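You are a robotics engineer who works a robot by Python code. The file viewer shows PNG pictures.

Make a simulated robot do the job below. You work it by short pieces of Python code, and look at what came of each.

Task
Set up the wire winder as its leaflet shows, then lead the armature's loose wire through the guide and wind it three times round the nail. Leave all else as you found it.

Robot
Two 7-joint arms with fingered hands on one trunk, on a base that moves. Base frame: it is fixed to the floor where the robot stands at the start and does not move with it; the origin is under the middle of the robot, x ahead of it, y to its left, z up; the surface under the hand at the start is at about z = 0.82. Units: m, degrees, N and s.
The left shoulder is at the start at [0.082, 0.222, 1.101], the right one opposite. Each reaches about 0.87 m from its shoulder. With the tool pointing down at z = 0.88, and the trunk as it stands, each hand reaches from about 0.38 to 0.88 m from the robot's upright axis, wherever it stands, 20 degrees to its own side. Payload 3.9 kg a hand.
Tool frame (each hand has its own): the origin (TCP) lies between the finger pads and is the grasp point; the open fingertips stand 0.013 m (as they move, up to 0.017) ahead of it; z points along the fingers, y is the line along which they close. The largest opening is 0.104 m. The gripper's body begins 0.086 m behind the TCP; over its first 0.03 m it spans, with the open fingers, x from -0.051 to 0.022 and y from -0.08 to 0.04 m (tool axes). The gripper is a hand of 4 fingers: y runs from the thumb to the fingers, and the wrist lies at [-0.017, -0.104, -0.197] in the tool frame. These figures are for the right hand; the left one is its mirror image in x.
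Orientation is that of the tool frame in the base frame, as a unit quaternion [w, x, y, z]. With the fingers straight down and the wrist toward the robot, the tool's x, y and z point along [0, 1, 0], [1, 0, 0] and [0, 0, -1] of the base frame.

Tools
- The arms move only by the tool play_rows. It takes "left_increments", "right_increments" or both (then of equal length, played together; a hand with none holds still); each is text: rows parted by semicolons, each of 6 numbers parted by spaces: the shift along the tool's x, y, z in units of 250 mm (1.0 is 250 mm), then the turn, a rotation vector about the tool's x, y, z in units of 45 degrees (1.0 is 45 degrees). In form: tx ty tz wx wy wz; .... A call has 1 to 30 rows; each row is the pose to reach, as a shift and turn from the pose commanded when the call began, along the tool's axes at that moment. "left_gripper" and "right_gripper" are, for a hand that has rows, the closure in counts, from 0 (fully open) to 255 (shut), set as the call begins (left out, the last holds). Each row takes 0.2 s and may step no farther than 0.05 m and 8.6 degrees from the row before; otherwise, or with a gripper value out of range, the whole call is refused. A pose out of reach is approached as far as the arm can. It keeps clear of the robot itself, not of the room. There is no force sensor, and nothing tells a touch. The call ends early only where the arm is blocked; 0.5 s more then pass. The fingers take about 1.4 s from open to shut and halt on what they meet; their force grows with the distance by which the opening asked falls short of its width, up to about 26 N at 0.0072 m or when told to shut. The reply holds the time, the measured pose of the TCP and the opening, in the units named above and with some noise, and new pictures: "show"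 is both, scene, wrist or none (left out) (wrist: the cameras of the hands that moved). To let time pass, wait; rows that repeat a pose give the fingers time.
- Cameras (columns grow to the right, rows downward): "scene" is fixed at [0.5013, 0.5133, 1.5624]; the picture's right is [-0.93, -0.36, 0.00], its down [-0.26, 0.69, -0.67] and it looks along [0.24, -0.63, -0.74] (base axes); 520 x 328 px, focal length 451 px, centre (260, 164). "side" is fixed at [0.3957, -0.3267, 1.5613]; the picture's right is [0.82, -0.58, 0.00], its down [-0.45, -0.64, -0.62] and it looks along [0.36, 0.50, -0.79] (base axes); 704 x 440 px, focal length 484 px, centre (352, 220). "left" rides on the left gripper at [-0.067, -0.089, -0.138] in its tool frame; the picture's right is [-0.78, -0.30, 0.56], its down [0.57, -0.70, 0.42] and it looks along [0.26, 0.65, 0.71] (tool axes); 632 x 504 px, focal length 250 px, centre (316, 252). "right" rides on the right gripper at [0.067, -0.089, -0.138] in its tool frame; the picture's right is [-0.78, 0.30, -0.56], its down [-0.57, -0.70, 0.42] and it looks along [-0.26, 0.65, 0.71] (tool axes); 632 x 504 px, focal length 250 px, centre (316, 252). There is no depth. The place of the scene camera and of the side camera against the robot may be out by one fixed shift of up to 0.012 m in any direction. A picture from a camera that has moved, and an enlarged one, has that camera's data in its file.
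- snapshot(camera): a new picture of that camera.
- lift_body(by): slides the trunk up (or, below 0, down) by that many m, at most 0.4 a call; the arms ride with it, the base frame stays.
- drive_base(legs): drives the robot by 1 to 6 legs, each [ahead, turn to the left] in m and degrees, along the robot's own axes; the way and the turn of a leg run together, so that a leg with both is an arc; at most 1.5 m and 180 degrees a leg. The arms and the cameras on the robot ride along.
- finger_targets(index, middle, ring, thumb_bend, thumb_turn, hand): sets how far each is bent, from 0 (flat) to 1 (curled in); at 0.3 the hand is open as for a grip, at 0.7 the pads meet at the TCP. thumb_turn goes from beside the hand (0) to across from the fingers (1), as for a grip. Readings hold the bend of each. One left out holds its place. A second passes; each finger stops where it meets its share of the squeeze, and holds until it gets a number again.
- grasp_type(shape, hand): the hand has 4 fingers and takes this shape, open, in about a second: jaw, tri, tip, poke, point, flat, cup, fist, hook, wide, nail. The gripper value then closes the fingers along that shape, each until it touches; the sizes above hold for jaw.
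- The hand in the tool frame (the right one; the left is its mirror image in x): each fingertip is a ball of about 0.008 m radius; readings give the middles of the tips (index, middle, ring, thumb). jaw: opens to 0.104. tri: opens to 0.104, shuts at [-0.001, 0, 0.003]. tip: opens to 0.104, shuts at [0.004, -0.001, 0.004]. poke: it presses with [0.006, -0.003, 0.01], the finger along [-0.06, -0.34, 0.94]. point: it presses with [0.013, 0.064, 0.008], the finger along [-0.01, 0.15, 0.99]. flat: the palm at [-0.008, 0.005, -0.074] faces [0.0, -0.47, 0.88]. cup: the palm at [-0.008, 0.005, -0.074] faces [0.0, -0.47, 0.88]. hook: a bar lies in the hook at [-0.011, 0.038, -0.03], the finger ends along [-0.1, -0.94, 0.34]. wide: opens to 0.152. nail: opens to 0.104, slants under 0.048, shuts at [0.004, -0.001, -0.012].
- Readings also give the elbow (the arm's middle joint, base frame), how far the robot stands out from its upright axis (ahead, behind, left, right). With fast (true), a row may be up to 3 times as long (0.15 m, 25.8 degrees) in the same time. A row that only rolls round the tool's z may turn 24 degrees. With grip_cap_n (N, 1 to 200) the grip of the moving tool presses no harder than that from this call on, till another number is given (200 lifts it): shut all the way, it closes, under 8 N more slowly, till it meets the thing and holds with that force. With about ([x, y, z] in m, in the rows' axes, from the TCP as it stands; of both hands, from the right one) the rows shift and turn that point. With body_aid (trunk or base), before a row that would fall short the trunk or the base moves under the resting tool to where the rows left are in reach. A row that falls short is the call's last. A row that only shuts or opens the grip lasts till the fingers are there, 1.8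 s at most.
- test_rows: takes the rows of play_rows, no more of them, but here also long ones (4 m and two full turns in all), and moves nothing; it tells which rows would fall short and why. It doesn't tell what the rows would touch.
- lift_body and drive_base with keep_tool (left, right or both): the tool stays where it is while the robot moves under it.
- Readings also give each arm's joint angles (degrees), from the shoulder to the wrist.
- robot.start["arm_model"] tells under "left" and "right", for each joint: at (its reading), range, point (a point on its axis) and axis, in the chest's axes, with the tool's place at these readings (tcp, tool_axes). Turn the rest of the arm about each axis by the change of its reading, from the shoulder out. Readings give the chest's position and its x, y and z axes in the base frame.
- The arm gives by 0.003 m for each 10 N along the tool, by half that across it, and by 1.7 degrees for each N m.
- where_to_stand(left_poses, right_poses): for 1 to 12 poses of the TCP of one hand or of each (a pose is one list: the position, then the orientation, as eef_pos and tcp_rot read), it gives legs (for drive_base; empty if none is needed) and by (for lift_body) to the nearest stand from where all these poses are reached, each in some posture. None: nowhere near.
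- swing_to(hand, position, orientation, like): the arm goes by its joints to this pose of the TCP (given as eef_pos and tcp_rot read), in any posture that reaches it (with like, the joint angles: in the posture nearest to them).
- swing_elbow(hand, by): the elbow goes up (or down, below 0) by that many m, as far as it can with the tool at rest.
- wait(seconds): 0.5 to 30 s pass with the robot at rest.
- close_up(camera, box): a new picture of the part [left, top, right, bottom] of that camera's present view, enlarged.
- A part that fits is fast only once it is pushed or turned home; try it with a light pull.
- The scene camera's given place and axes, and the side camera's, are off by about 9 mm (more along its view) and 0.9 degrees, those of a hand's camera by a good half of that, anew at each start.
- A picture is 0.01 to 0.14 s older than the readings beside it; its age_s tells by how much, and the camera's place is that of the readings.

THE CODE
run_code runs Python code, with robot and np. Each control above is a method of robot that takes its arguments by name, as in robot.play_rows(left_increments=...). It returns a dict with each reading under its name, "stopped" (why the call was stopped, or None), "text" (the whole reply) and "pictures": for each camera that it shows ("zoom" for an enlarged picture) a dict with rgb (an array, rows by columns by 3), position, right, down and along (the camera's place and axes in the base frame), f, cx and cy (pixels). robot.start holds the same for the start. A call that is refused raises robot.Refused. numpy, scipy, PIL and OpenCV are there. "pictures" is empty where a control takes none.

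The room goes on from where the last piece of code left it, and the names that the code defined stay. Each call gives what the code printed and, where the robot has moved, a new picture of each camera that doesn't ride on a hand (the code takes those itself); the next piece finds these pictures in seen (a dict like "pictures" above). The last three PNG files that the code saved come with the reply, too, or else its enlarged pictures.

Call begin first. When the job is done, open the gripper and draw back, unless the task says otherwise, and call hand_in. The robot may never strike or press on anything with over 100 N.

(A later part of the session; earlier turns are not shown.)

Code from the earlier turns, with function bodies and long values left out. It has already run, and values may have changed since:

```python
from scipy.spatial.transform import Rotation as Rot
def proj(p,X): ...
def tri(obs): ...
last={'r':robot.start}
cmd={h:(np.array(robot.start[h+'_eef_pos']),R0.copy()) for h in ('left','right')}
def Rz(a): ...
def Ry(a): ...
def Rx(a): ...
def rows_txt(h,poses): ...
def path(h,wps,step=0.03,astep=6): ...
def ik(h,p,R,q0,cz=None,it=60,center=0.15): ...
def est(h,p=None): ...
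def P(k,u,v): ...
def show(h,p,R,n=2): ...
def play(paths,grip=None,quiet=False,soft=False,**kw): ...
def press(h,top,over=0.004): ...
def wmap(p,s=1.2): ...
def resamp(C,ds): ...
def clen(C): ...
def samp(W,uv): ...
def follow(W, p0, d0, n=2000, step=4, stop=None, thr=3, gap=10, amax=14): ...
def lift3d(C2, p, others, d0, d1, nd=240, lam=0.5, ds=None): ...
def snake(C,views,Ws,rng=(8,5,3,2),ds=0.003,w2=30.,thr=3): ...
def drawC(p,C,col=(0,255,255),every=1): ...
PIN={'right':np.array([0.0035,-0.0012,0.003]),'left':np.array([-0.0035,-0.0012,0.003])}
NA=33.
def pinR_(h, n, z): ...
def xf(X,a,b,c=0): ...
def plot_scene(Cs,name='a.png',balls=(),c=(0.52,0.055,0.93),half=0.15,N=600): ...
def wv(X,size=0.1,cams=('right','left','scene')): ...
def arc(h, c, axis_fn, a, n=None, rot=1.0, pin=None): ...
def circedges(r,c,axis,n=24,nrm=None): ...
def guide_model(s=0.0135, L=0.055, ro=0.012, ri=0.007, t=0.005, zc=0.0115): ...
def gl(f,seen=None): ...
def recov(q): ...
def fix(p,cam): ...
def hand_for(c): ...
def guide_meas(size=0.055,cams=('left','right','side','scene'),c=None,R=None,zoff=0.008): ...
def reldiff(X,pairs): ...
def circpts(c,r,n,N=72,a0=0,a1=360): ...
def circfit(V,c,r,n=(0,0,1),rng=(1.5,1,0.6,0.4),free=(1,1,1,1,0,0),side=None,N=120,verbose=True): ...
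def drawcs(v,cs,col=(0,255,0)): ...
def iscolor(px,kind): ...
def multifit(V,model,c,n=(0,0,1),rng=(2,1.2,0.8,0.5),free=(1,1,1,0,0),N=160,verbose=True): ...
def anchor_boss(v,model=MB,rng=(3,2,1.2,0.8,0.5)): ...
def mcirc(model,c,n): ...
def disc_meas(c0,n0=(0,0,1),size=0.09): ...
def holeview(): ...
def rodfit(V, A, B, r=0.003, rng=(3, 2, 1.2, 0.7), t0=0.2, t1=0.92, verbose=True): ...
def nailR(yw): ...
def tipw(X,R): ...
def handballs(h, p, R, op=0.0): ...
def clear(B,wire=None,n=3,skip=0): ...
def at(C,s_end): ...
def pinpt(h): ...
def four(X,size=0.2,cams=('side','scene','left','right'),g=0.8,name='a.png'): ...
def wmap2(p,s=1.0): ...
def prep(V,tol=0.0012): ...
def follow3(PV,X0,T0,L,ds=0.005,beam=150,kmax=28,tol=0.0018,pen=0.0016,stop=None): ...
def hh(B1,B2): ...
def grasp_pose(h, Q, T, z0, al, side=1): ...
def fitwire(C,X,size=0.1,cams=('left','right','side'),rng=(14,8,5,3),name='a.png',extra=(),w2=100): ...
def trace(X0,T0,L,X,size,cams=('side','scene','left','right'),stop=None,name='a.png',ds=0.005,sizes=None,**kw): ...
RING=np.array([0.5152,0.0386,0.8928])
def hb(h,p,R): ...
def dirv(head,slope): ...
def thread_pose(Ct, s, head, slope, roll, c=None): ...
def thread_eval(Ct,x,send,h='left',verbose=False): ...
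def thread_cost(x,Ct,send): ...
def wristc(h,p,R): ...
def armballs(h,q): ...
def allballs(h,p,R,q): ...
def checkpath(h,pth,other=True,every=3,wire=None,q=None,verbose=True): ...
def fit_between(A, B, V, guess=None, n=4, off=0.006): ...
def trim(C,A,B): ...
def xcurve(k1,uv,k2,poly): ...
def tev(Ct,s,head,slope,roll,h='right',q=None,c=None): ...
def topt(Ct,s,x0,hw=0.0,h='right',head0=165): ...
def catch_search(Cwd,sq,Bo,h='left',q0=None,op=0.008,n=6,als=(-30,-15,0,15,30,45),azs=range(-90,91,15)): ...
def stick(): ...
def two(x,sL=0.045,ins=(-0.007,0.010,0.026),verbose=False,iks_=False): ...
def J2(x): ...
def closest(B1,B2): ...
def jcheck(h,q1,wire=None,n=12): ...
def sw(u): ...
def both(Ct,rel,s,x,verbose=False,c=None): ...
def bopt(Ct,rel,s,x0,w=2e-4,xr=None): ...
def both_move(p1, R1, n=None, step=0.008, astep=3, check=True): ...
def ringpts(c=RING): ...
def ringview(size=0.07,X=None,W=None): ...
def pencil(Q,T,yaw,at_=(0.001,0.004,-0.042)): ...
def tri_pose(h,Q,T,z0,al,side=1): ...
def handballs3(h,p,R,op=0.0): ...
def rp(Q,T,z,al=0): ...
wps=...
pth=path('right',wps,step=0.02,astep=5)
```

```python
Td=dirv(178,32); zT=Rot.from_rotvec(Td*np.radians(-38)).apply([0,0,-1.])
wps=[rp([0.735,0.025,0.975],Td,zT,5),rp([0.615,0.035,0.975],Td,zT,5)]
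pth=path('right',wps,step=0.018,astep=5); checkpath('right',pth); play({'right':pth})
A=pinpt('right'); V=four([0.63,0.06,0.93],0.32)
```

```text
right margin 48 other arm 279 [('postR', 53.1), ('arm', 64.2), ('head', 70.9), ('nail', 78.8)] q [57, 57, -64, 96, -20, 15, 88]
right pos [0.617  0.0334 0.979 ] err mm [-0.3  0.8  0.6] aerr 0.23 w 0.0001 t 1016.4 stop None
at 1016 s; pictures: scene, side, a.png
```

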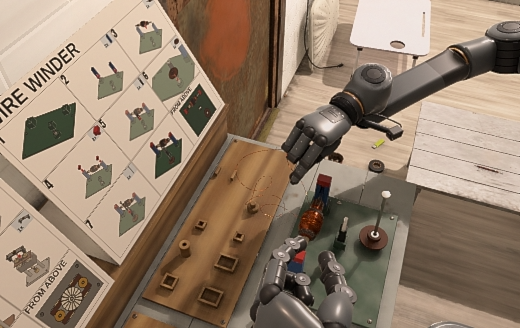

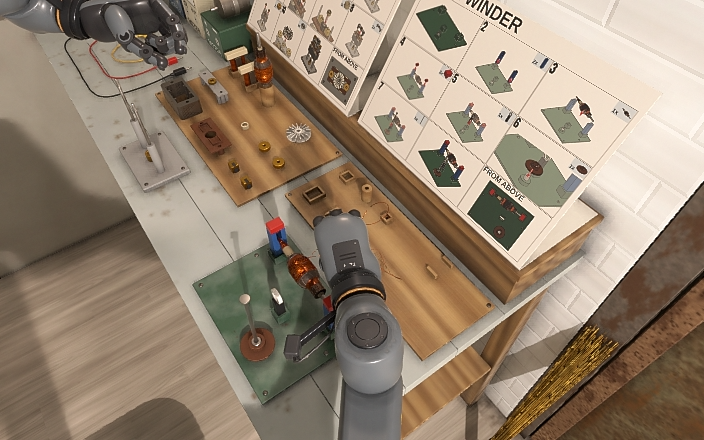

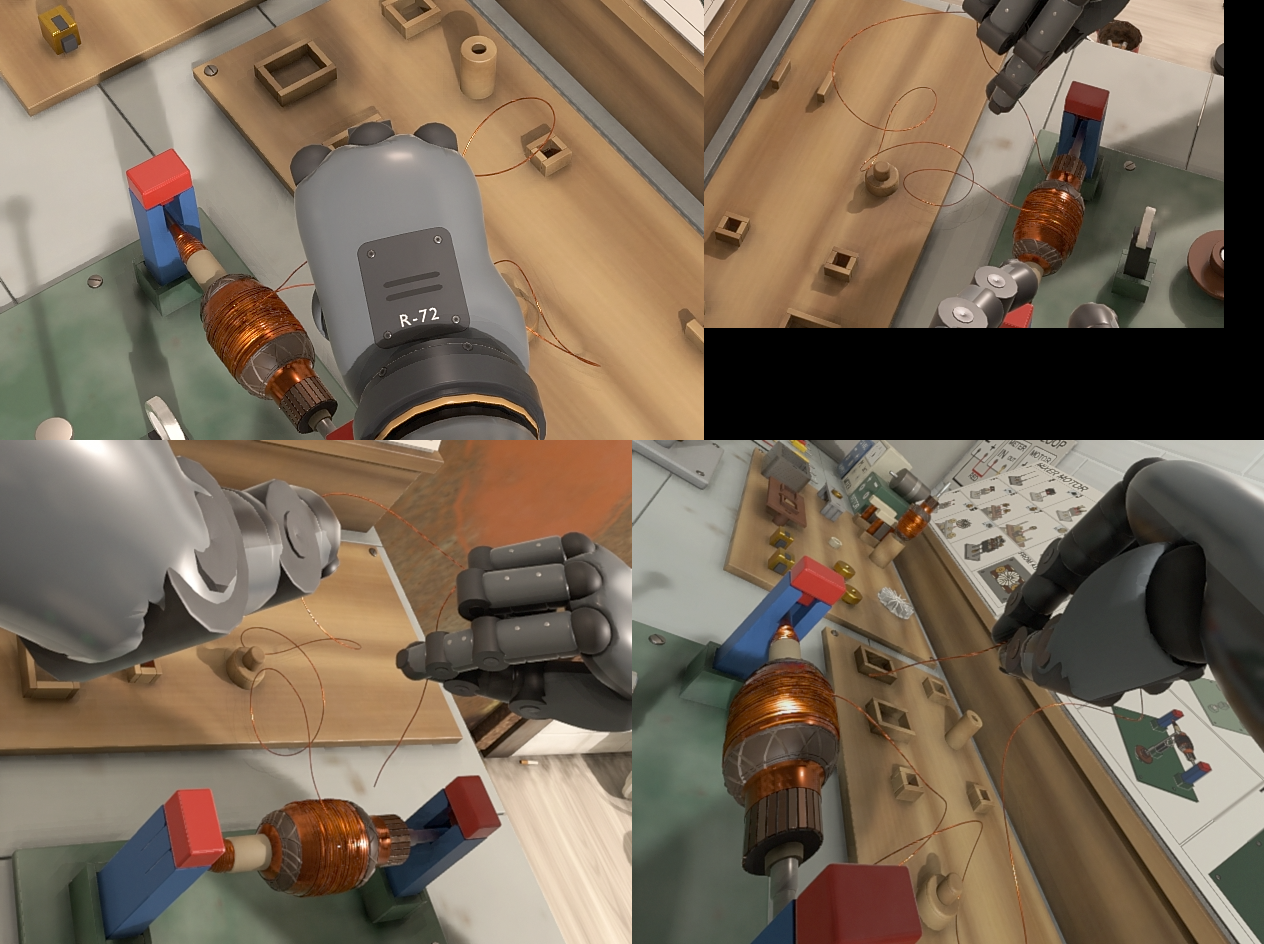

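```python
tipE,e=tri([P(0,272,290),P(1,1043,175),P(2,375,787),P(3,897,668)]); print(tipE,e,A,np.linalg.norm(tipE-A))
d_=tipE-A; print(np.degrees(np.arctan2(d_[1],d_[0]))%360,np.degrees(np.arcsin(-d_[2]/np.linalg.norm(d_))))
V=four((A+tipE)/2,0.10)
```

```text
[0.5824 0.0485 0.9337] [0.0037, 0.0041, 0.0015, 0.0062] [0.6148 0.0352 0.9755] 0.054499888041176954
157.64781347363538 50.070855370485255
at 1016 s; pictures: a.png
```

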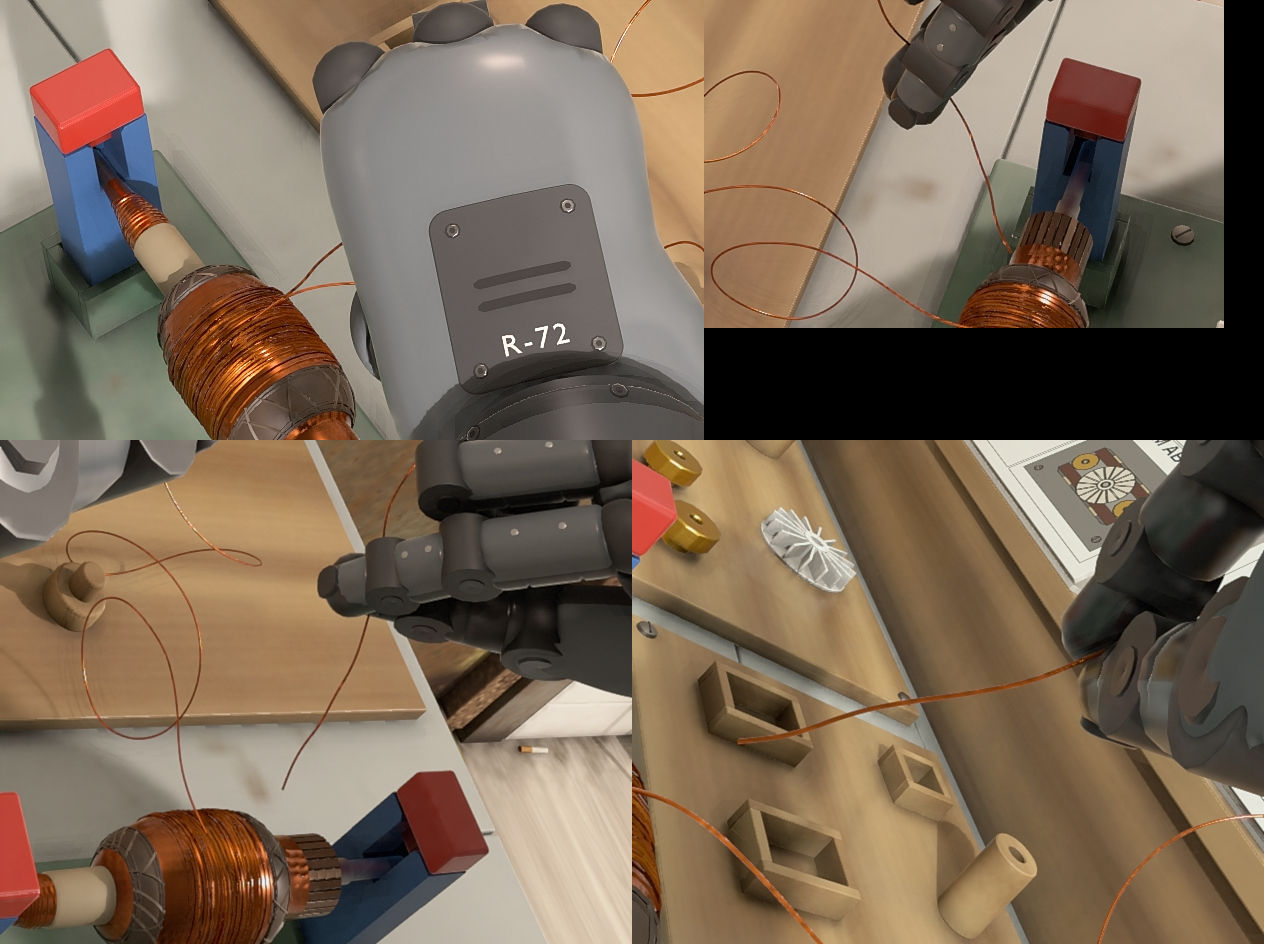

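```python
tipE,e=tri([P(2,283,790),P(3,738,742)]); print(tipE,e,np.linalg.norm(tipE-A),proj(V[0],tipE),proj(V[1],tipE)+[704,0])
rightp=[(738,742),(790,733),(850,713),(920,698),(1000,686),(1060,669),(1103,653)]
scenep=[(1012,250),(997,220),(987,178),(972,138),(953,100)]
pts=[]
for uv in [(295,755),(318,723),(342,685),(357,655),(368,617)]:
    X,b=xcurve(2,uv,3,rightp); print(np.round(X,4),round(b[0],4)); pts.append(X)
for uv in scenep:
    X,b=xcurve(1,uv,3,rightp); print(np.round(X,4),round(b[0],4))
d_=tipE-A; print(np.degrees(np.arctan2(d_[1],d_[0]))%360,np.degrees(np.arcsin(-d_[2]/np.linalg.norm(d_))))
```

```text
[0.5806 0.0464 0.9309] [0.0016, 0.0016] 0.05722432602705288 [287.5136 294.8466] [1011.9044  242.8112]
[0.5876 0.0449 0.9403] 0.0
[0.5919 0.0408 0.9498] 0.0
[0.5977 0.0358 0.9599] 0.0001
[0.6025 0.0332 0.9676] 0.0001
[0.6088 0.0324 0.9764] 0.0009
[0.5801 0.0478 0.9294] 0.0
[0.5862 0.0453 0.938 ] 0.0
[0.5916 0.0406 0.9497] 0.0
[0.5983 0.0361 0.96  ] 0.0001
[0.6057 0.0334 0.9711] 0.0
161.70991451264905 51.07009190707169
at 1016 s; pictures: none, as the robot has not moved
```

```python
wA=rp([0.615,0.035,1.01],dirv(178,35),[0.15,0.88,-0.45],10)
wB=rp([0.61,0.035,1.02],dirv(176,-22),[0.1,0.92,-0.36],5)
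wC=rp([0.60,0.035,0.975],Td,zT,5)
pth=path('right',[wA,wB],step=0.018,astep=5); checkpath('right',pth); play({'right':pth})
A=pinpt('right'); V=four(A+[0.0,0.01,-0.02],0.26)
```

```text
right margin 50 other arm 279 [('postR', 56.6), ('arm', 69.3), ('A_postR', 69.8), ('head', 79.1)] q [49, 51, -58, 92, 7, 23, 116]
right pos [0.6135 0.0323 1.0177] err mm [ 0.1  0.4 -0.9] aerr 0.31 w 0.0001 t 1020.3 stop None
at 1020 s; pictures: scene, side, a.png
```

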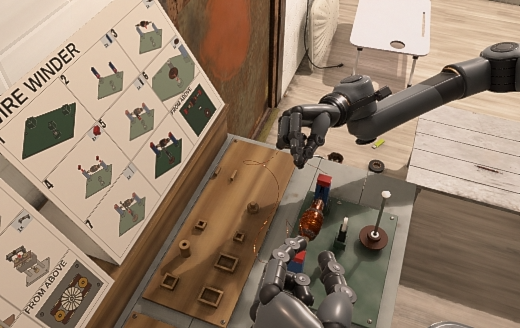

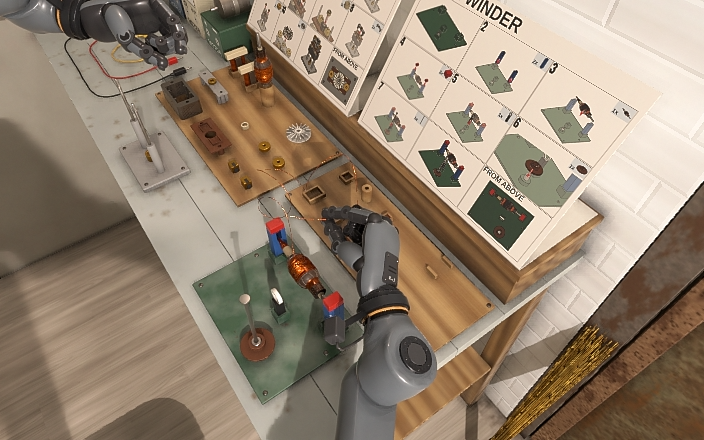

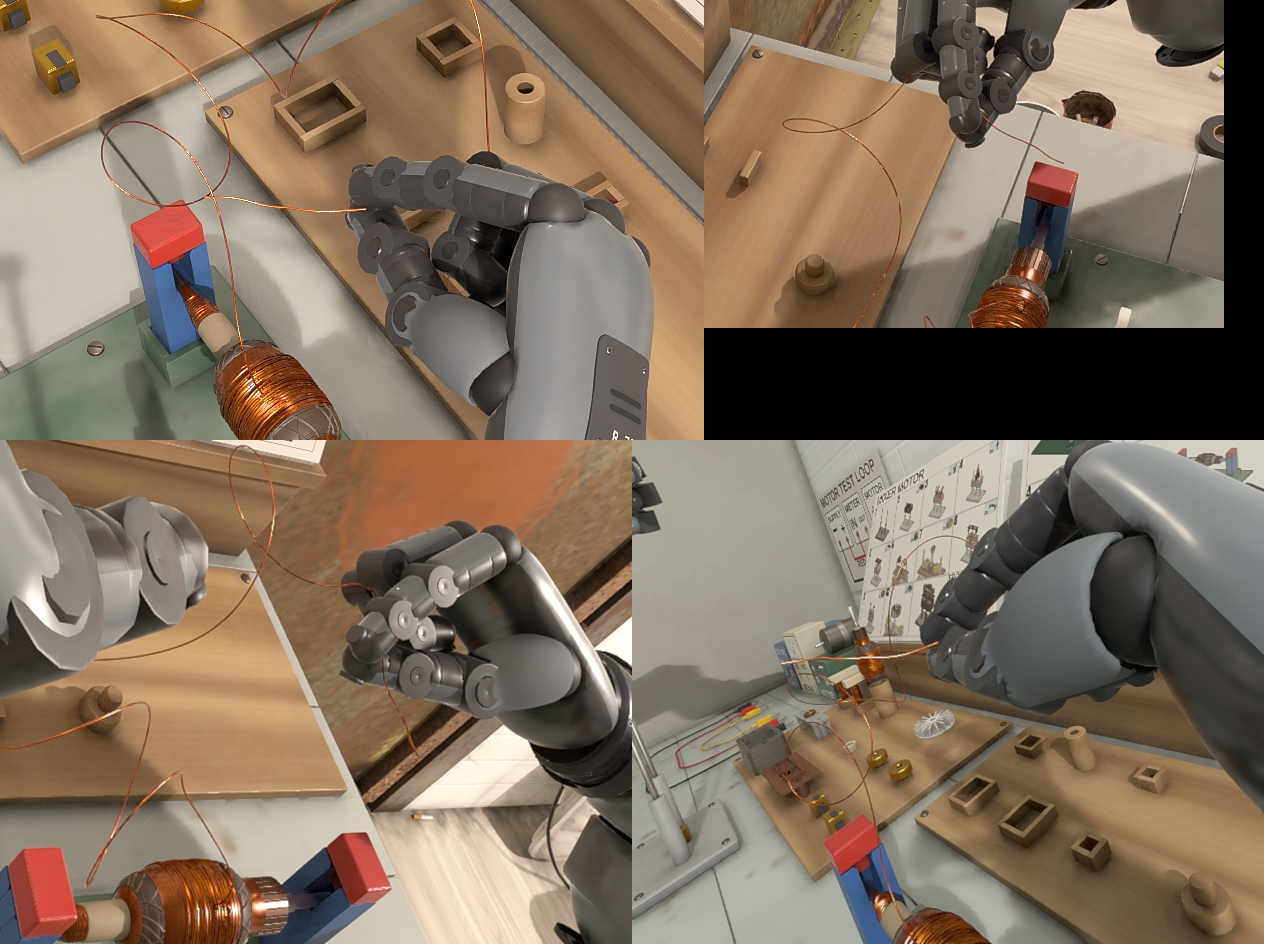

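```python
pth=path('right',[wC],step=0.015,astep=5); checkpath('right',pth); play({'right':pth})
A=pinpt('right'); V=four(A+[-0.02,0.02,-0.03],0.2)
```

```text
right margin 44 other arm 275 [('postR', 52.0), ('arm', 58.5), ('head', 69.3), ('A_postR', 72.4)] q [56, 58, -64, 100, -20, 13, 88]
right pos [0.6016 0.0332 0.9792] err mm [-0.7  0.6  0.8] aerr 0.24 w 0.0001 t 1023.5 stop None
at 1023 s; pictures: scene, side, a.png
```

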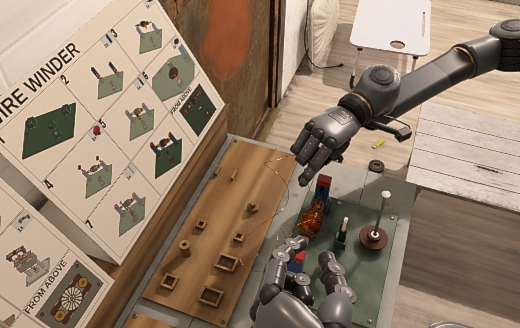

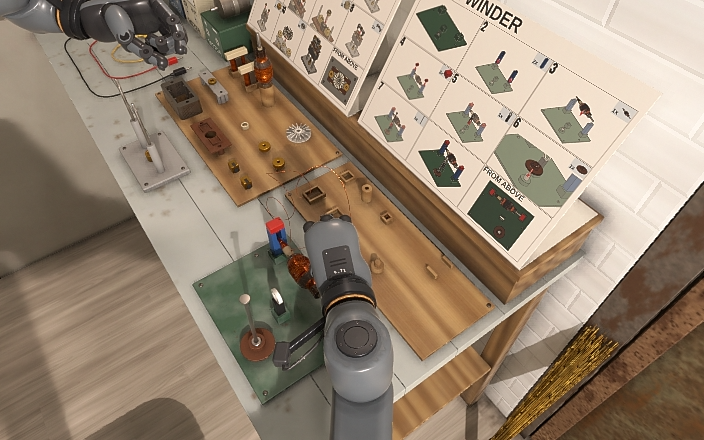

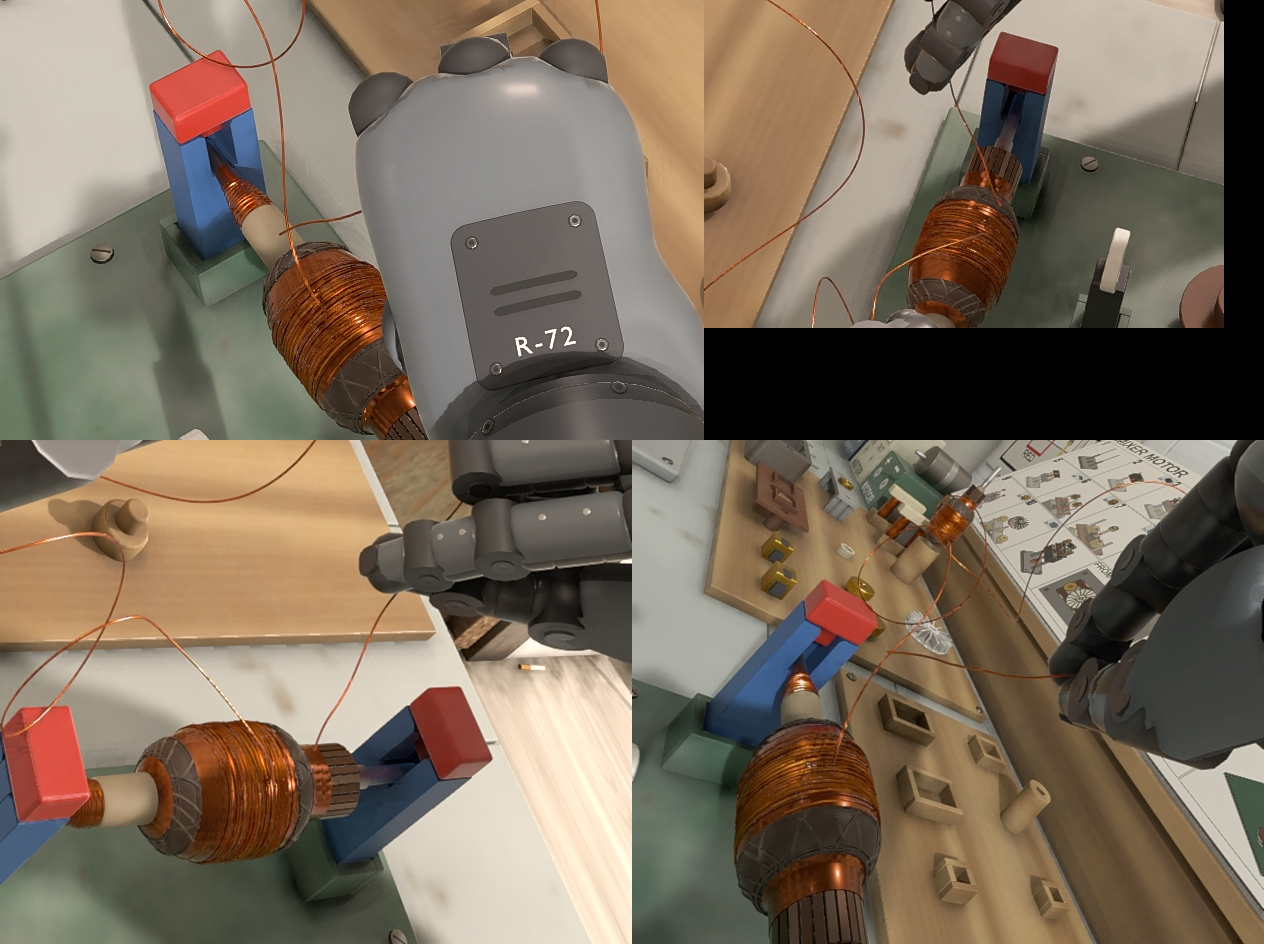

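```python
tipE,e=tri([P(0,280,234),P(2,316,747),P(3,887,652)]); print(tipE,e,np.linalg.norm(tipE-A),proj(V[1],tipE)+[704,0])
rightp=[(887,652),(920,659),(960,668),(1010,676),(1065,676)]
pts=[]
for uv in [(330,715),(348,685),(365,645),(380,615),(395,595)]:
    X,b=xcurve(2,uv,3,rightp); print(np.round(X,4),round(b[0],4)); pts.append(X)
def hs(d_): return round(np.degrees(np.arctan2(d_[1],d_[0]))%360),round(np.degrees(np.arcsin(-d_[2]/np.linalg.norm(d_))))
print(A,hs(tipE-A),hs(tipE-pts[1]))
```

```text
[0.5603 0.0641 0.9455] [0.0007, 0.0025, 0.0021] 0.057151663055920884 [1003.6195  196.8763]
[0.5692 0.0583 0.9515] 0.0
[0.5752 0.0518 0.9571] 0.0
[0.5837 0.0453 0.9643] 0.0
[0.5897 0.0407 0.971 ] 0.0
[0.5932 0.0363 0.9765] 0.0001
[0.5987 0.0351 0.9764] (143, 33) (140, 31)
at 1023 s; pictures: none, as the robot has not moved
```

```python
Td=dirv(178,32); zT=Rot.from_rotvec(Td*np.radians(-18)).apply([0,0,-1.])
pth=path('right',[rp([0.585,0.035,0.955],Td,zT,16)],step=0.01,astep=4); checkpath('right',pth); play({'right':pth})
A=pinpt('right'); V=four(A+[-0.035,0.005,-0.03],0.14)
```

```text
right margin 38 other arm 262 [('arm', 37.0), ('postR', 47.5), ('head', 64.7), ('nail', 72.0)] q [101, 62, -109, 103, -21, 6, 118]
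right pos [0.5878 0.0338 0.958 ] err mm [ 0.   0.3 -0.6] aerr 0.09 w 0.0001 t 1025.3 stop None
at 1025 s; pictures: scene, side, a.png
```

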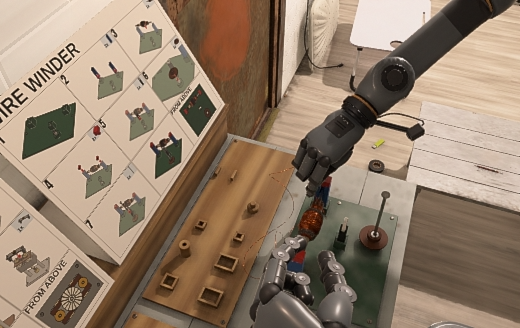

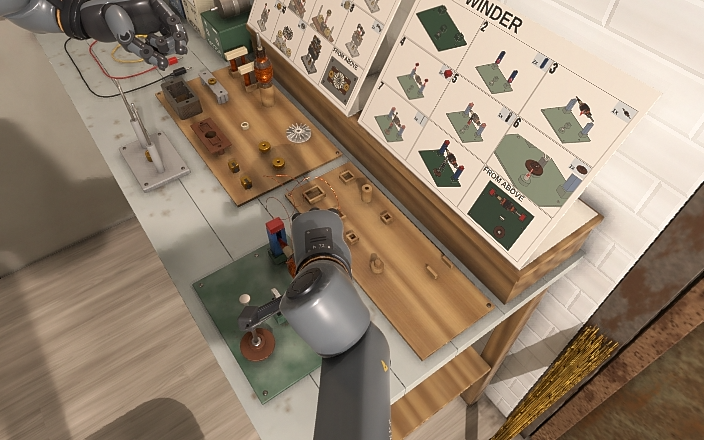

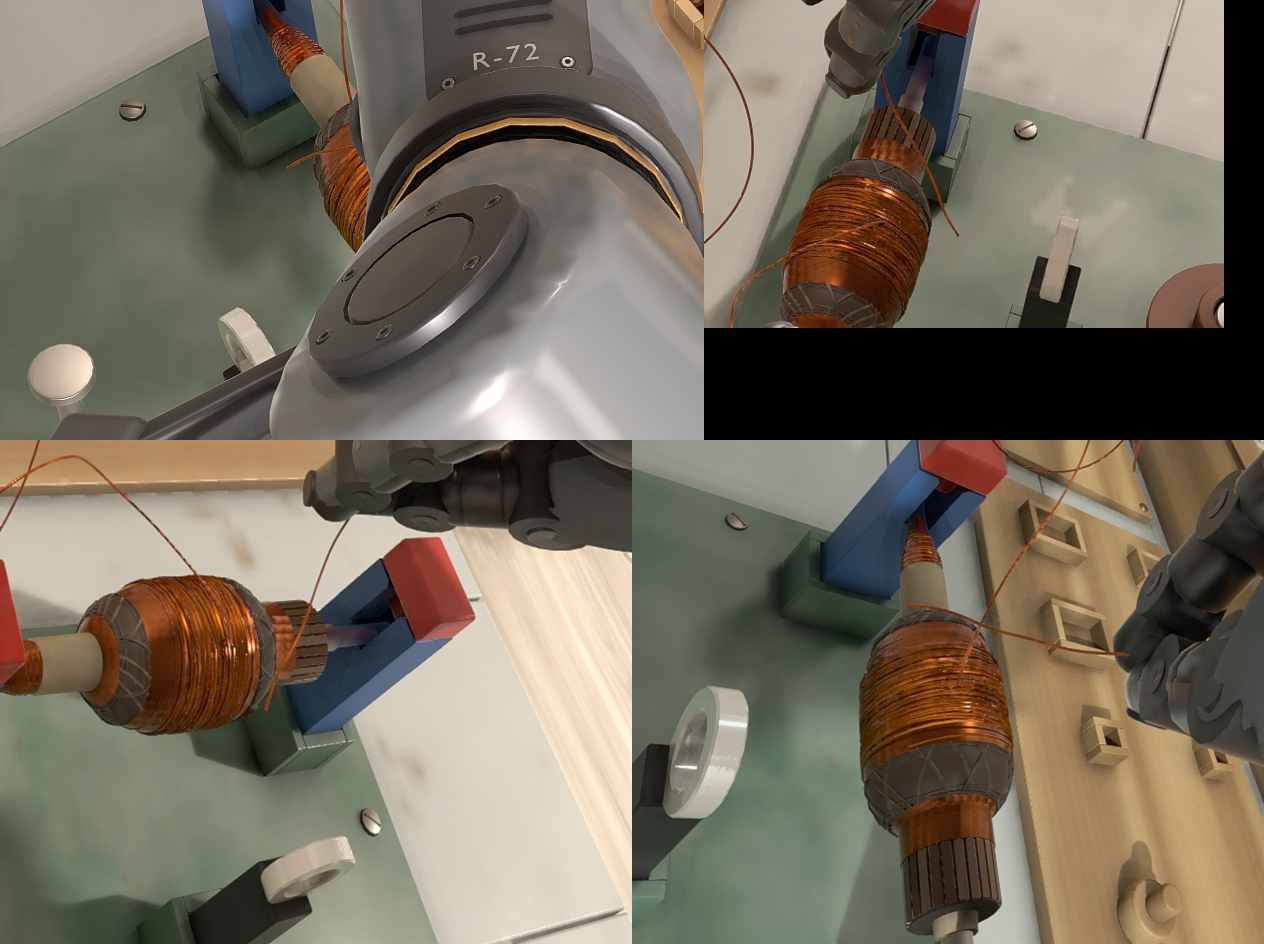

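```python
tipE,e=tri([P(0,287,168),P(1,959,236),P(2,266,710),P(3,909,605)]); print(tipE,e,np.linalg.norm(tipE-A))
rightp=[(909,605),(950,613),(990,629),(1040,642),(1090,651),(1128,655)]
pts=[]
for uv in [(283,670),(303,630),(317,588),(333,548),(348,520)]:
    X,b=xcurve(2,uv,3,rightp); print(np.round(X,4),round(b[0],4)); pts.append(X)
pR,RR=est('right'); nR=RR@Rz(-NA)@np.array([0,1,0.])
print(A,hs(tipE-A),hs(tipE-pts[1]),hs(pts[3]-pts[4]),nR,RR[:,2]); print(np.round((np.array(pts[::-1]+[tipE])-pR)@RR,4)); print(last['r']['right_fingertips'])
```

```text
[0.5435 0.0627 0.924 ] [0.0002, 0.0015, 0.003, 0.0021] 0.057792769695243766
[0.5525 0.0553 0.9312] 0.0
[0.5594 0.049  0.9374] 0.0
[0.5674 0.0441 0.9436] 0.0
[0.5746 0.0394 0.9507] 0.0
[0.5776 0.0364 0.9555] 0.0043
[0.5837 0.0346 0.9545] (145, 32) (139, 33) (136, 49) [-0.1318  0.9558  0.2628] [ 0.2596  0.2891 -0.9214]
[[ 0.0096 -0.0017  0.001 ]
 [ 0.0141 -0.0024  0.0055]
 [ 0.0234 -0.0041  0.0115]
 [ 0.0332 -0.0056  0.0166]
 [ 0.0429 -0.0056  0.0224]
 [ 0.055  -0.0058  0.0288]]
[[0.0068, 0.0042, 0.0041], [-0.011, -0.003, -0.0519], [-0.0306, -0.006, -0.0598], [-0.0011, -0.004, 0.0033]]
at 1025 s; pictures: none, as the robot has not moved
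```

```python
Cs=resamp(np.array([A+[-0.001,0,0.004],pts[3],pts[2],pts[1],pts[0],tipE]),0.002); Ct=(Cs-pR)@RR
Rn=Rz(14)@RR; qR=np.array(last['r']['right_joint angles'])
def feedpose(Ct,s,R,c=None):
    X,T=at(Ct,max(s,0.004)); X=X+T*max(0,0.004-s); return (RING if c is None else c)-R@X
for s in (-0.012,0,0.01,0.02,0.03,0.036,0.04):
    p=feedpose(Ct,s,Rn); q,e,m=ik('right',p,Rn,qR,it=40); print(s,np.round(p,3),clear(hb('right',p,Rn),None,3),np.round(q).astype(int),round(m),clear(armballs('right',q),None,1),np.round(p+Rn@Ct[-1],3))
```

```text
-0.012 [0.573 0.016 0.933] [('postR', 15.3), ('arm', 15.8), ('ring', 47.1)] [ 83  63 -93  97 -25  24 104] 47 [('trunk', 64.1)] [0.524 0.034 0.899]
0 [0.564 0.02  0.927] [('arm', 10.7), ('postR', 13.6), ('ring', 36.0)] [ 83  64 -93  99 -25  22 104] 45 [('trunk', 64.5)] [0.515 0.039 0.893]
0.01 [0.556 0.024 0.922] [('arm', 7.8), ('postR', 15.6), ('ring', 26.9)] [ 83  64 -94 101 -26  20 104] 43 [('trunk', 64.8)] [0.508 0.042 0.888]
0.02 [0.549 0.028 0.916] [('arm', 7.0), ('ring', 18.0), ('postR', 20.2)] [ 83  64 -94 102 -26  19 105] 42 [('trunk', 64.9)] [0.5   0.046 0.882]
0.03 [0.541 0.031 0.911] [('ring', 9.2), ('arm', 9.4), ('stem', 20.5)] [ 82  64 -95 103 -27  17 105] 41 [('head', 61.8)] [0.492 0.049 0.877]
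0.036 [0.537 0.032 0.907] [('ring', 4.2), ('arm', 12.4), ('stem', 14.9)] [ 82  64 -95 104 -27  16 105] 40 [('head', 58.0)] [0.488 0.051 0.873]
0.04 [0.534 0.033 0.905] [('ring', 0.9), ('stem', 11.1), ('arm', 14.4)] [ 82  64 -95 105 -27  16 105] 39 [('head', 55.5)] [0.485 0.052 0.871]
at 1025 s; pictures: none, as the robot has not moved
```

```python
p=feedpose(Ct,-0.015,Rn); off=cmd['right'][0]-pR
pth=path('right',[(p+off+[0.004,0,0.006],Rn),(p+off,Rn)],step=0.007,astep=3); checkpath('right',pth); play({'right':pth})
pR,RR=est('right'); W=pR+Ct@RR.T; print(W[-1])
V=ringview(0.09,RING+[0.02,-0.005,0.012],W=W[::4])
```

```text
right margin 41 other arm 268 [('postR', 16.7), ('arm', 17.6), ('ring', 51.3), ('stem', 63.2)] q [85, 63, -95, 97, -21, 23, 101]
right pos [0.5757 0.0144 0.9356] err mm [-1.2 -0.8  0.3] aerr 0.19 w 0.0001 t 1026.9 stop None
[0.5272 0.0326 0.9021]
at 1027 s; pictures: scene, side, a.png
```

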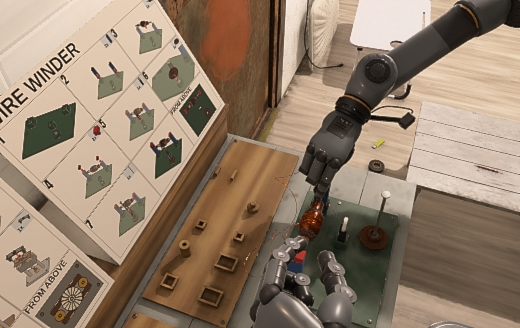

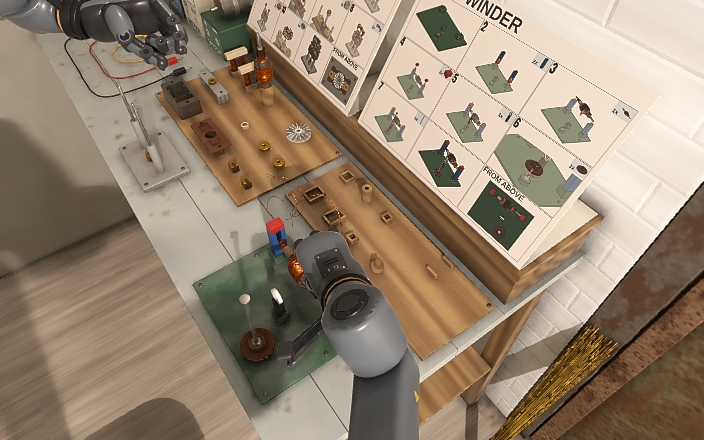

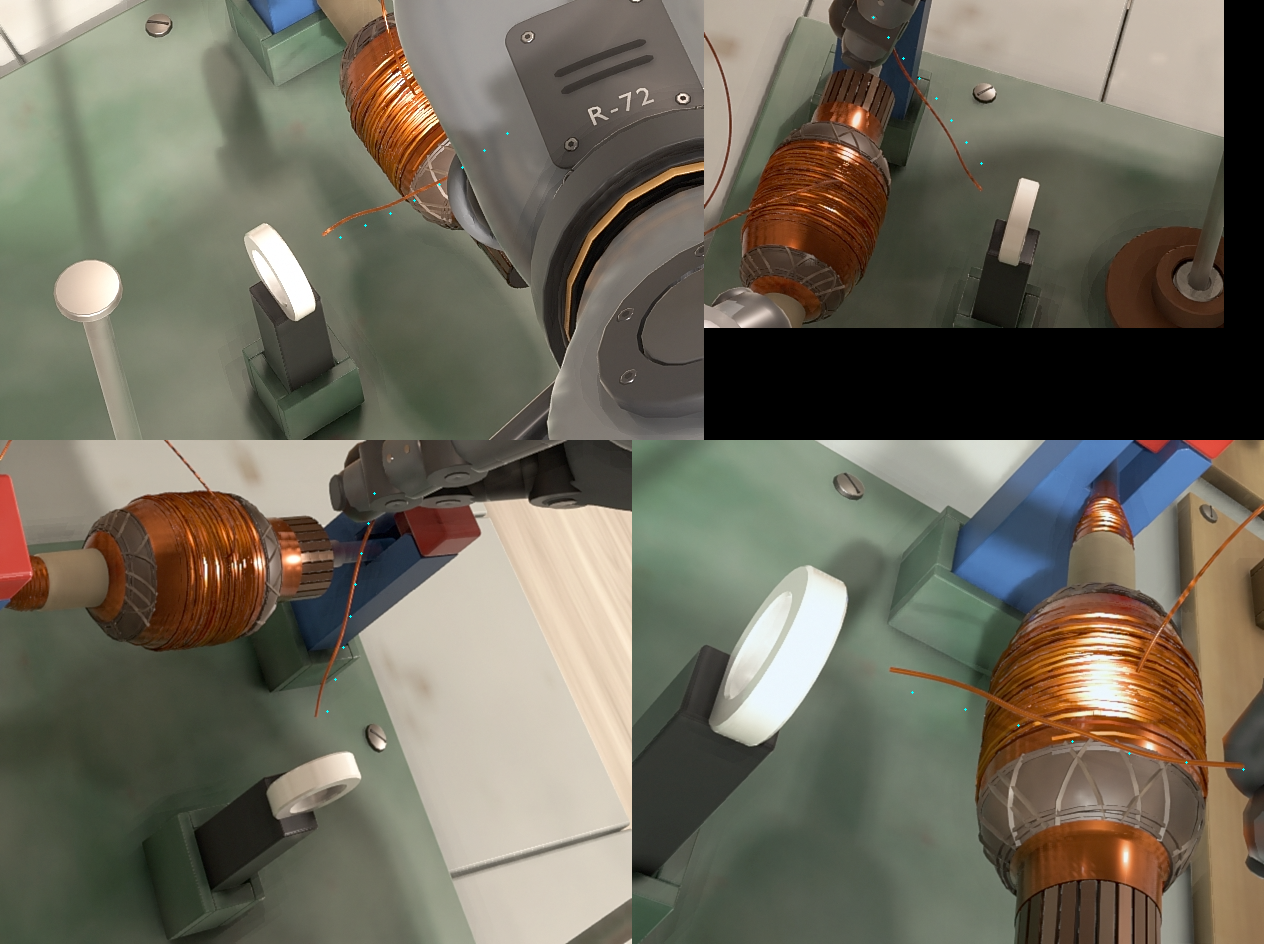

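```python
for ks in ((0,1,2,3),(0,1),(0,3),(1,3)):
    tp_=[P(0,323,235),P(1,981,190),P(2,316,716),P(3,890,669)]; rg_=[P(0,280,271),P(1,1019,221),P(2,313,785),P(3,778,655)]
    a,e1=tri([tp_[k] for k in ks]); b,e2=tri([rg_[k] for k in ks]); print(ks,a,b,np.round((b-a)*1e3,1),hs(b-a),max(e1),max(e2))
rightp=[(890,669),(940,678),(985,694),(1050,721),(1120,748),(1190,762),(1244,767)]
pts=[]
for uv in [(965,160),(945,122),(920,88),(895,52)]:
    X,b=xcurve(1,uv,3,rightp); print(np.round(X,4),round(b[0],4)); pts.append(X)
tipE,_=tri([tp_[1],tp_[3]]); print(hs(tipE-pts[1]),hs(tipE-pts[3]),hs(pts[1]-pts[3]))
```

```text
(0, 1, 2, 3) [0.5285 0.0364 0.9015] [0.5156 0.0378 0.8935] [-12.9   1.4  -8. ] (174, 32) 0.0027 0.0024
(0, 1) [0.5282 0.0371 0.8994] [0.5153 0.0386 0.8919] [-12.9   1.5  -7.5] (174, 30) 0.0001 0.0
(0, 3) [0.5276 0.0358 0.9017] [0.5151 0.0381 0.8928] [-12.4   2.3  -9. ] (170, 35) 0.0001 0.0001
(1, 3) [0.5283 0.0376 0.9001] [0.5153 0.0388 0.8921] [-13.    1.1  -8. ] (175, 31) 0.0001 0.0
[0.5351 0.0336 0.9068] 0.0
[0.5438 0.0274 0.9138] 0.0
[0.5536 0.0223 0.9199] 0.0001
[0.5633 0.0184 0.9282] 0.0
(147, 36) (151, 35) (155, 34)
at 1027 s; pictures: none, as the robot has not moved
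```

```python
dv=dirv(151,37); Rg=np.array([0.5153,0.0386,0.8921]); tp0=np.array([0.5283,0.0372,0.9002])
w1=Rg-dv*0.012-tp0; w2=Rg+dv*0.001-tp0
for w in (w1,w2): print(w,clear(hb('right',pR+w,RR),None,2))
p0=cmd['right'][0]
play({'right':path('right',[(p0+w1,None),(p0+w2,None)],step=0.004)})
V=ringview(0.06,RING+[0.006,0,0.004])
```

```text
[-0.0046 -0.0032 -0.0009] [('postR', 14.2), ('arm', 19.3)]
[-0.0137  0.0018 -0.0087] [('postR', 11.9), ('arm', 12.8)]
right pos [0.5623 0.017  0.9254] err mm [-0.9  0.1 -1.2] aerr 0.15 w 0.0001 t 1028.6 stop None
at 1029 s; pictures: scene, side, a.png
```

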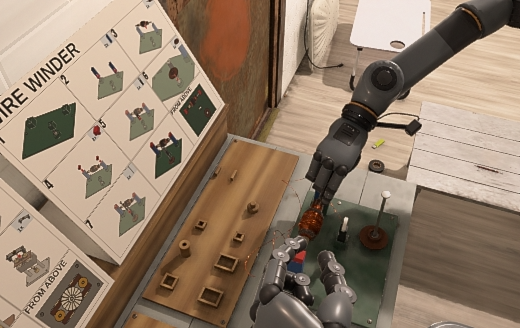

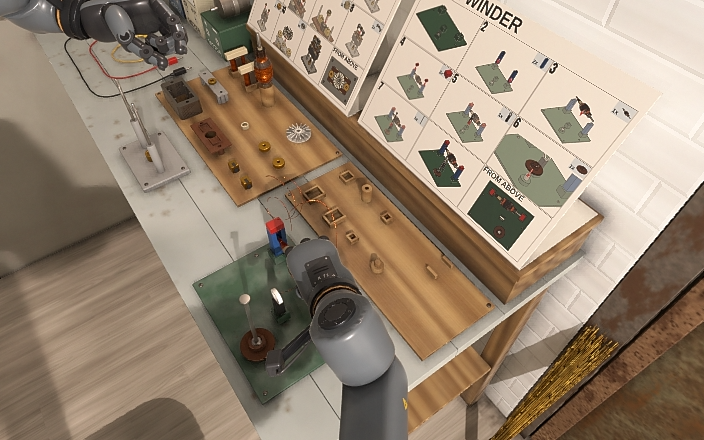

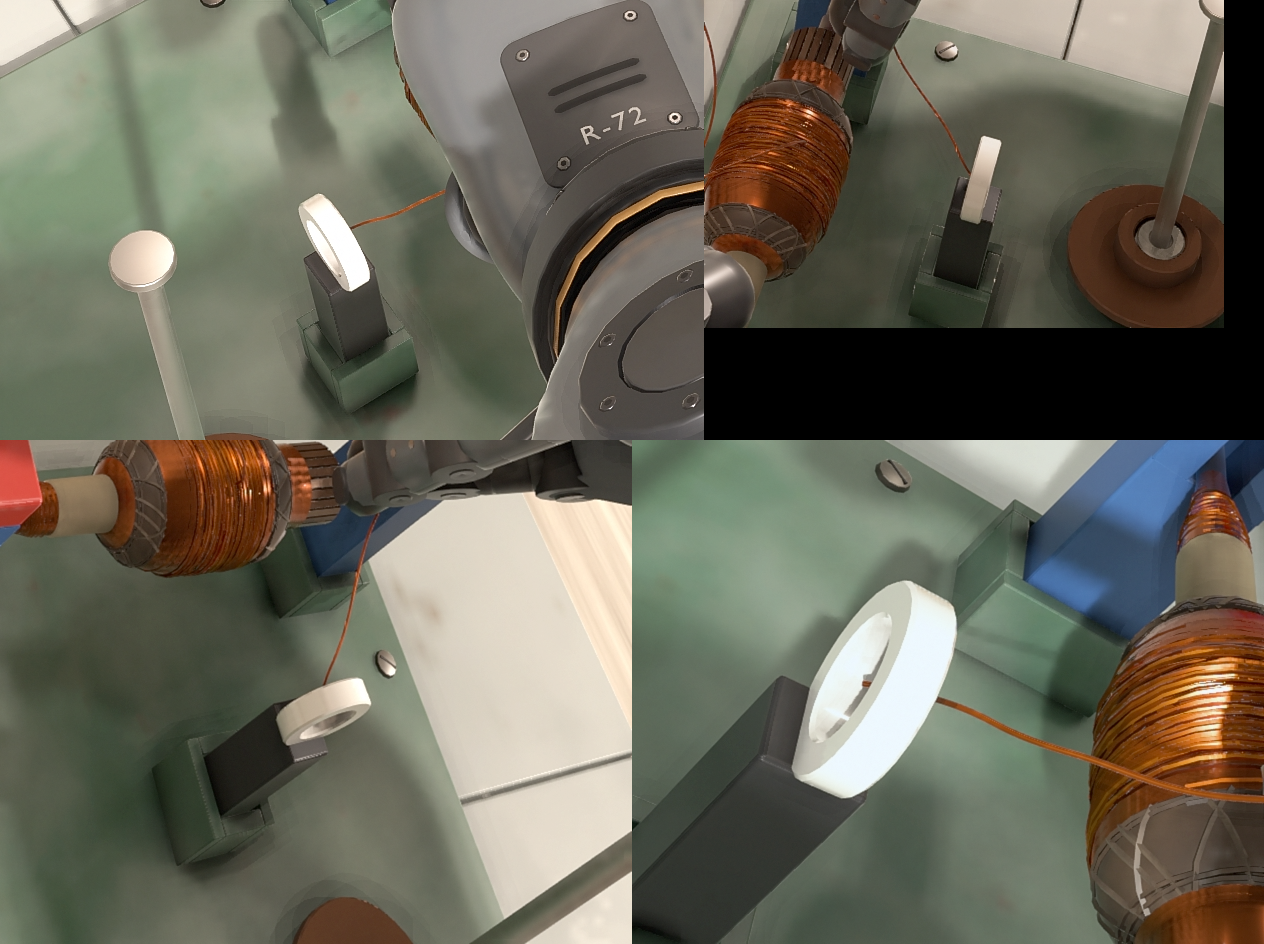

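```python
dv=dirv(156,30); pR,RR=est('right'); print(clear(hb('right',pR+dv*0.016,RR),None,2))
play({'right':path('right',[(cmd['right'][0]+dv*0.016,None)],step=0.004)})
V=ringview(0.07,RING+[0.0,0,0.0]); print(pinpt('right'))
```

```text
[('arm', 10.4), ('postR', 18.2)]
right pos [0.5501 0.0231 0.9184] err mm [-0.5  0.5 -0.2] aerr 0.30 w 0.0001 t 1029.8 stop None
[0.5478 0.0244 0.9149]
at 1030 s; pictures: scene, side, a.png
```

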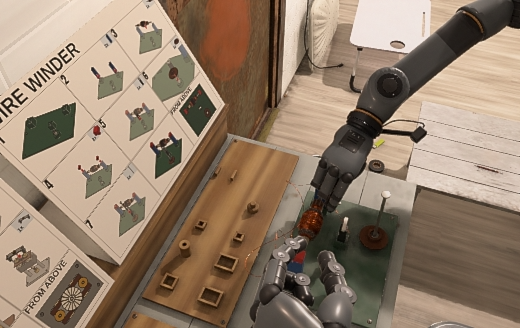

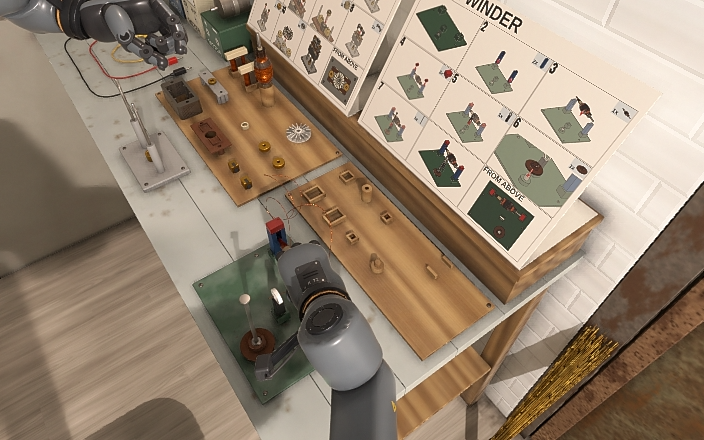

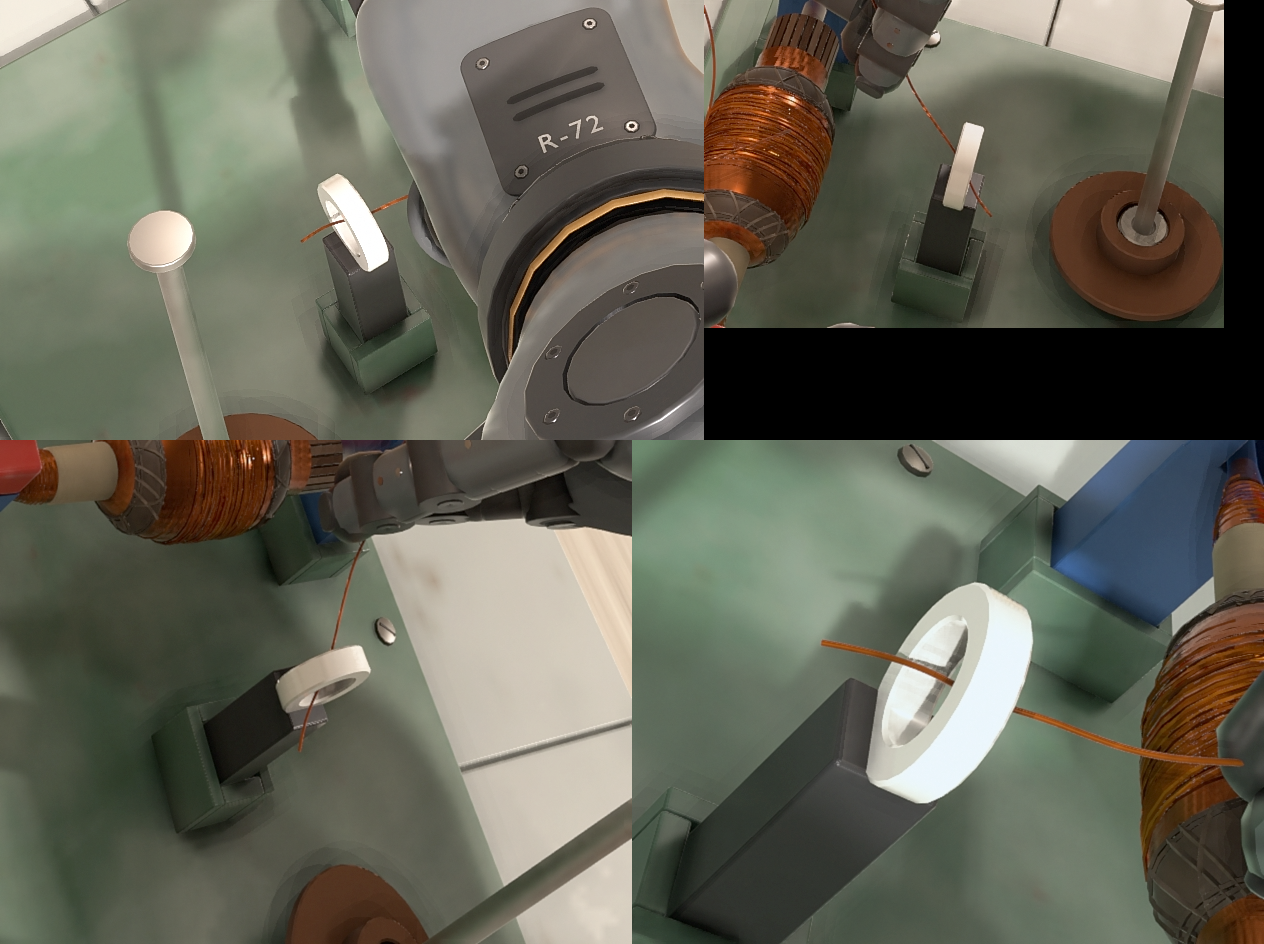

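```python
pR,RR=est('right'); qR=np.array(last['r']['right_joint angles'])
for Qf in ([0.5355,0.030,0.902],[0.534,0.030,0.898]):
  for a,b in ((0,0),(10,0),(10,10)):
    R=Rx(b)@Ry(a)@RR; p=np.array(Qf)-R@PIN['right']; print(Qf,a,b,np.round(R[:,2],2),clear(hb('right',p,R),None,3))
Rf=Rx(8)@Ry(8)@RR; pf=np.array([0.535,0.030,0.900])-Rf@PIN['right']; qf,e,m=ik('right',pf,Rf,qR,it=40); Bo=allballs('right',pf,Rf,qf); print(clear(Bo,None,4),m)
Cw_=resamp(np.array([[0.535,0.030,0.902],[0.515,0.0395,0.890],[0.502,0.047,0.882],[0.489,0.055,0.873]]),0.002)
res=catch_search(Cw_,0.011,Bo,q0=np.array([30,60,-32,120,111,-49,-67.]),op=0.009,n=8,als=(-15,0,15,30),azs=range(-15,61,15))
```

```text
[0.5355, 0.03, 0.902] 0 0 [ 0.18  0.34 -0.92] [('ring', 5.9), ('arm', 10.3), ('stem', 15.4)]
[0.5355, 0.03, 0.902] 10 0 [ 0.02  0.34 -0.94] [('ring', 6.5), ('arm', 10.5), ('stem', 15.0)]
[0.5355, 0.03, 0.902] 10 10 [ 0.02  0.5  -0.87] [('ring', 6.5), ('arm', 10.1), ('stem', 14.1)]
[0.534, 0.03, 0.898] 0 0 [ 0.18  0.34 -0.92] [('ring', 4.1), ('arm', 10.6), ('stem', 11.6)]
[0.534, 0.03, 0.898] 10 0 [ 0.02  0.34 -0.94] [('ring', 5.0), ('arm', 10.9), ('stem', 11.2)]
[0.534, 0.03, 0.898] 10 10 [ 0.02  0.5  -0.87] [('ring', 5.0), ('stem', 10.3), ('arm', 10.6)]
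[('ring', 5.9), ('arm', 10.1), ('stem', 12.6), ('postR', 19.7)] 43.60663513194751
6.6 1 -15 15 ('ring', 6.9) 13 120 ('tray2', 37.3) [ 0.46 -0.58 -0.67] [ 14  59 -22 126 112 -36 -78] 18
2.7 -1 -15 0 ('stem', 4.9) 26 45 ('head', 24.2) [ 0.61 -0.37 -0.7 ] [  94   54 -102  139   52  -90 -146] 5
2.6 1 -15 0 ('nail', 2.6) 18 117 ('plate', 71.1) [ 0.61 -0.37 -0.7 ] [ 19  68 -36 137  71 -22 -46] 7
2.1 1 0 0 ('nail', 2.6) 4 98 ('postL', 78.3) [ 0.43 -0.27 -0.86] [ 32  68 -40 134  78 -37 -36] 10
1.8 -1 15 60 ('postL', 1.8) 12 51 ('postL', 57.0) [-0.42 -0.72 -0.55] [ 61  57 -54 109 101 -89 127] 26
1.5 -1 -15 15 ('stem', 6.6) 25 75 ('head', 32.2) [ 0.46 -0.58 -0.67] [  83   66  -93  141   51  -76 -160] 3
0.1 -1 0 15 ('stem', 5.9) 25 45 ('head', 23.1) [ 0.28 -0.48 -0.83] [  96   61  -96  133   75  -78 -172] 0
-1.9 1 -15 30 ('stem', 4.8) 12 125 ('tray2', -5.6) [ 0.3  -0.75 -0.59] [ 13  46 -15 114 126 -53 -87] 30
at 1030 s; pictures: none, as the robot has not moved
```

```python
off=cmd['right'][0]-pR; Ro=cmd['right'][1]@RR.T
pf=np.array([0.5345,0.030,0.8995])-Rf@PIN['right']
play({'right':path('right',[(pf+off,Ro@Rf)],step=0.003,astep=2.5)}); print(pinpt('right'))
V=ringview(0.08,RING+[-0.008,0.005,-0.004])
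pC,RC=res[0][-2:]; pre=pC-RC[:,2]*0.06
wp=[(pre+[0.0,0.06,0.09],RC),(pre,RC)]; LL=path('left',wp,step=0.025,astep=6); checkpath('left',LL); print(len(LL)); print(robot.test_rows(left_increments=rows_txt('left',LL[:30]))['text'][:200])
```

```text
right pos [0.5364 0.0282 0.9028] err mm [-1.3  0.4  0.2] aerr 0.16 w 0.0001 t 1031.7 stop None
[0.5325 0.0297 0.8999]
left margin 11 other arm 57 [('A_rods', 28.1), ('ring', 45.6), ('head', 49.3), ('nail', 50.3)] q [3, 54, -5, 133, 109, -47, -72]
24
every row is in reach
left fingertips at the last pose, as now bent (base frame): [[0.464, 0.071, 0.924], [0.46, 0.117, 0.958], [0.473, 0.127, 0.97], [0.475, 0.097, 0.912]]
at 1032 s; pictures: scene, side, a.png
```

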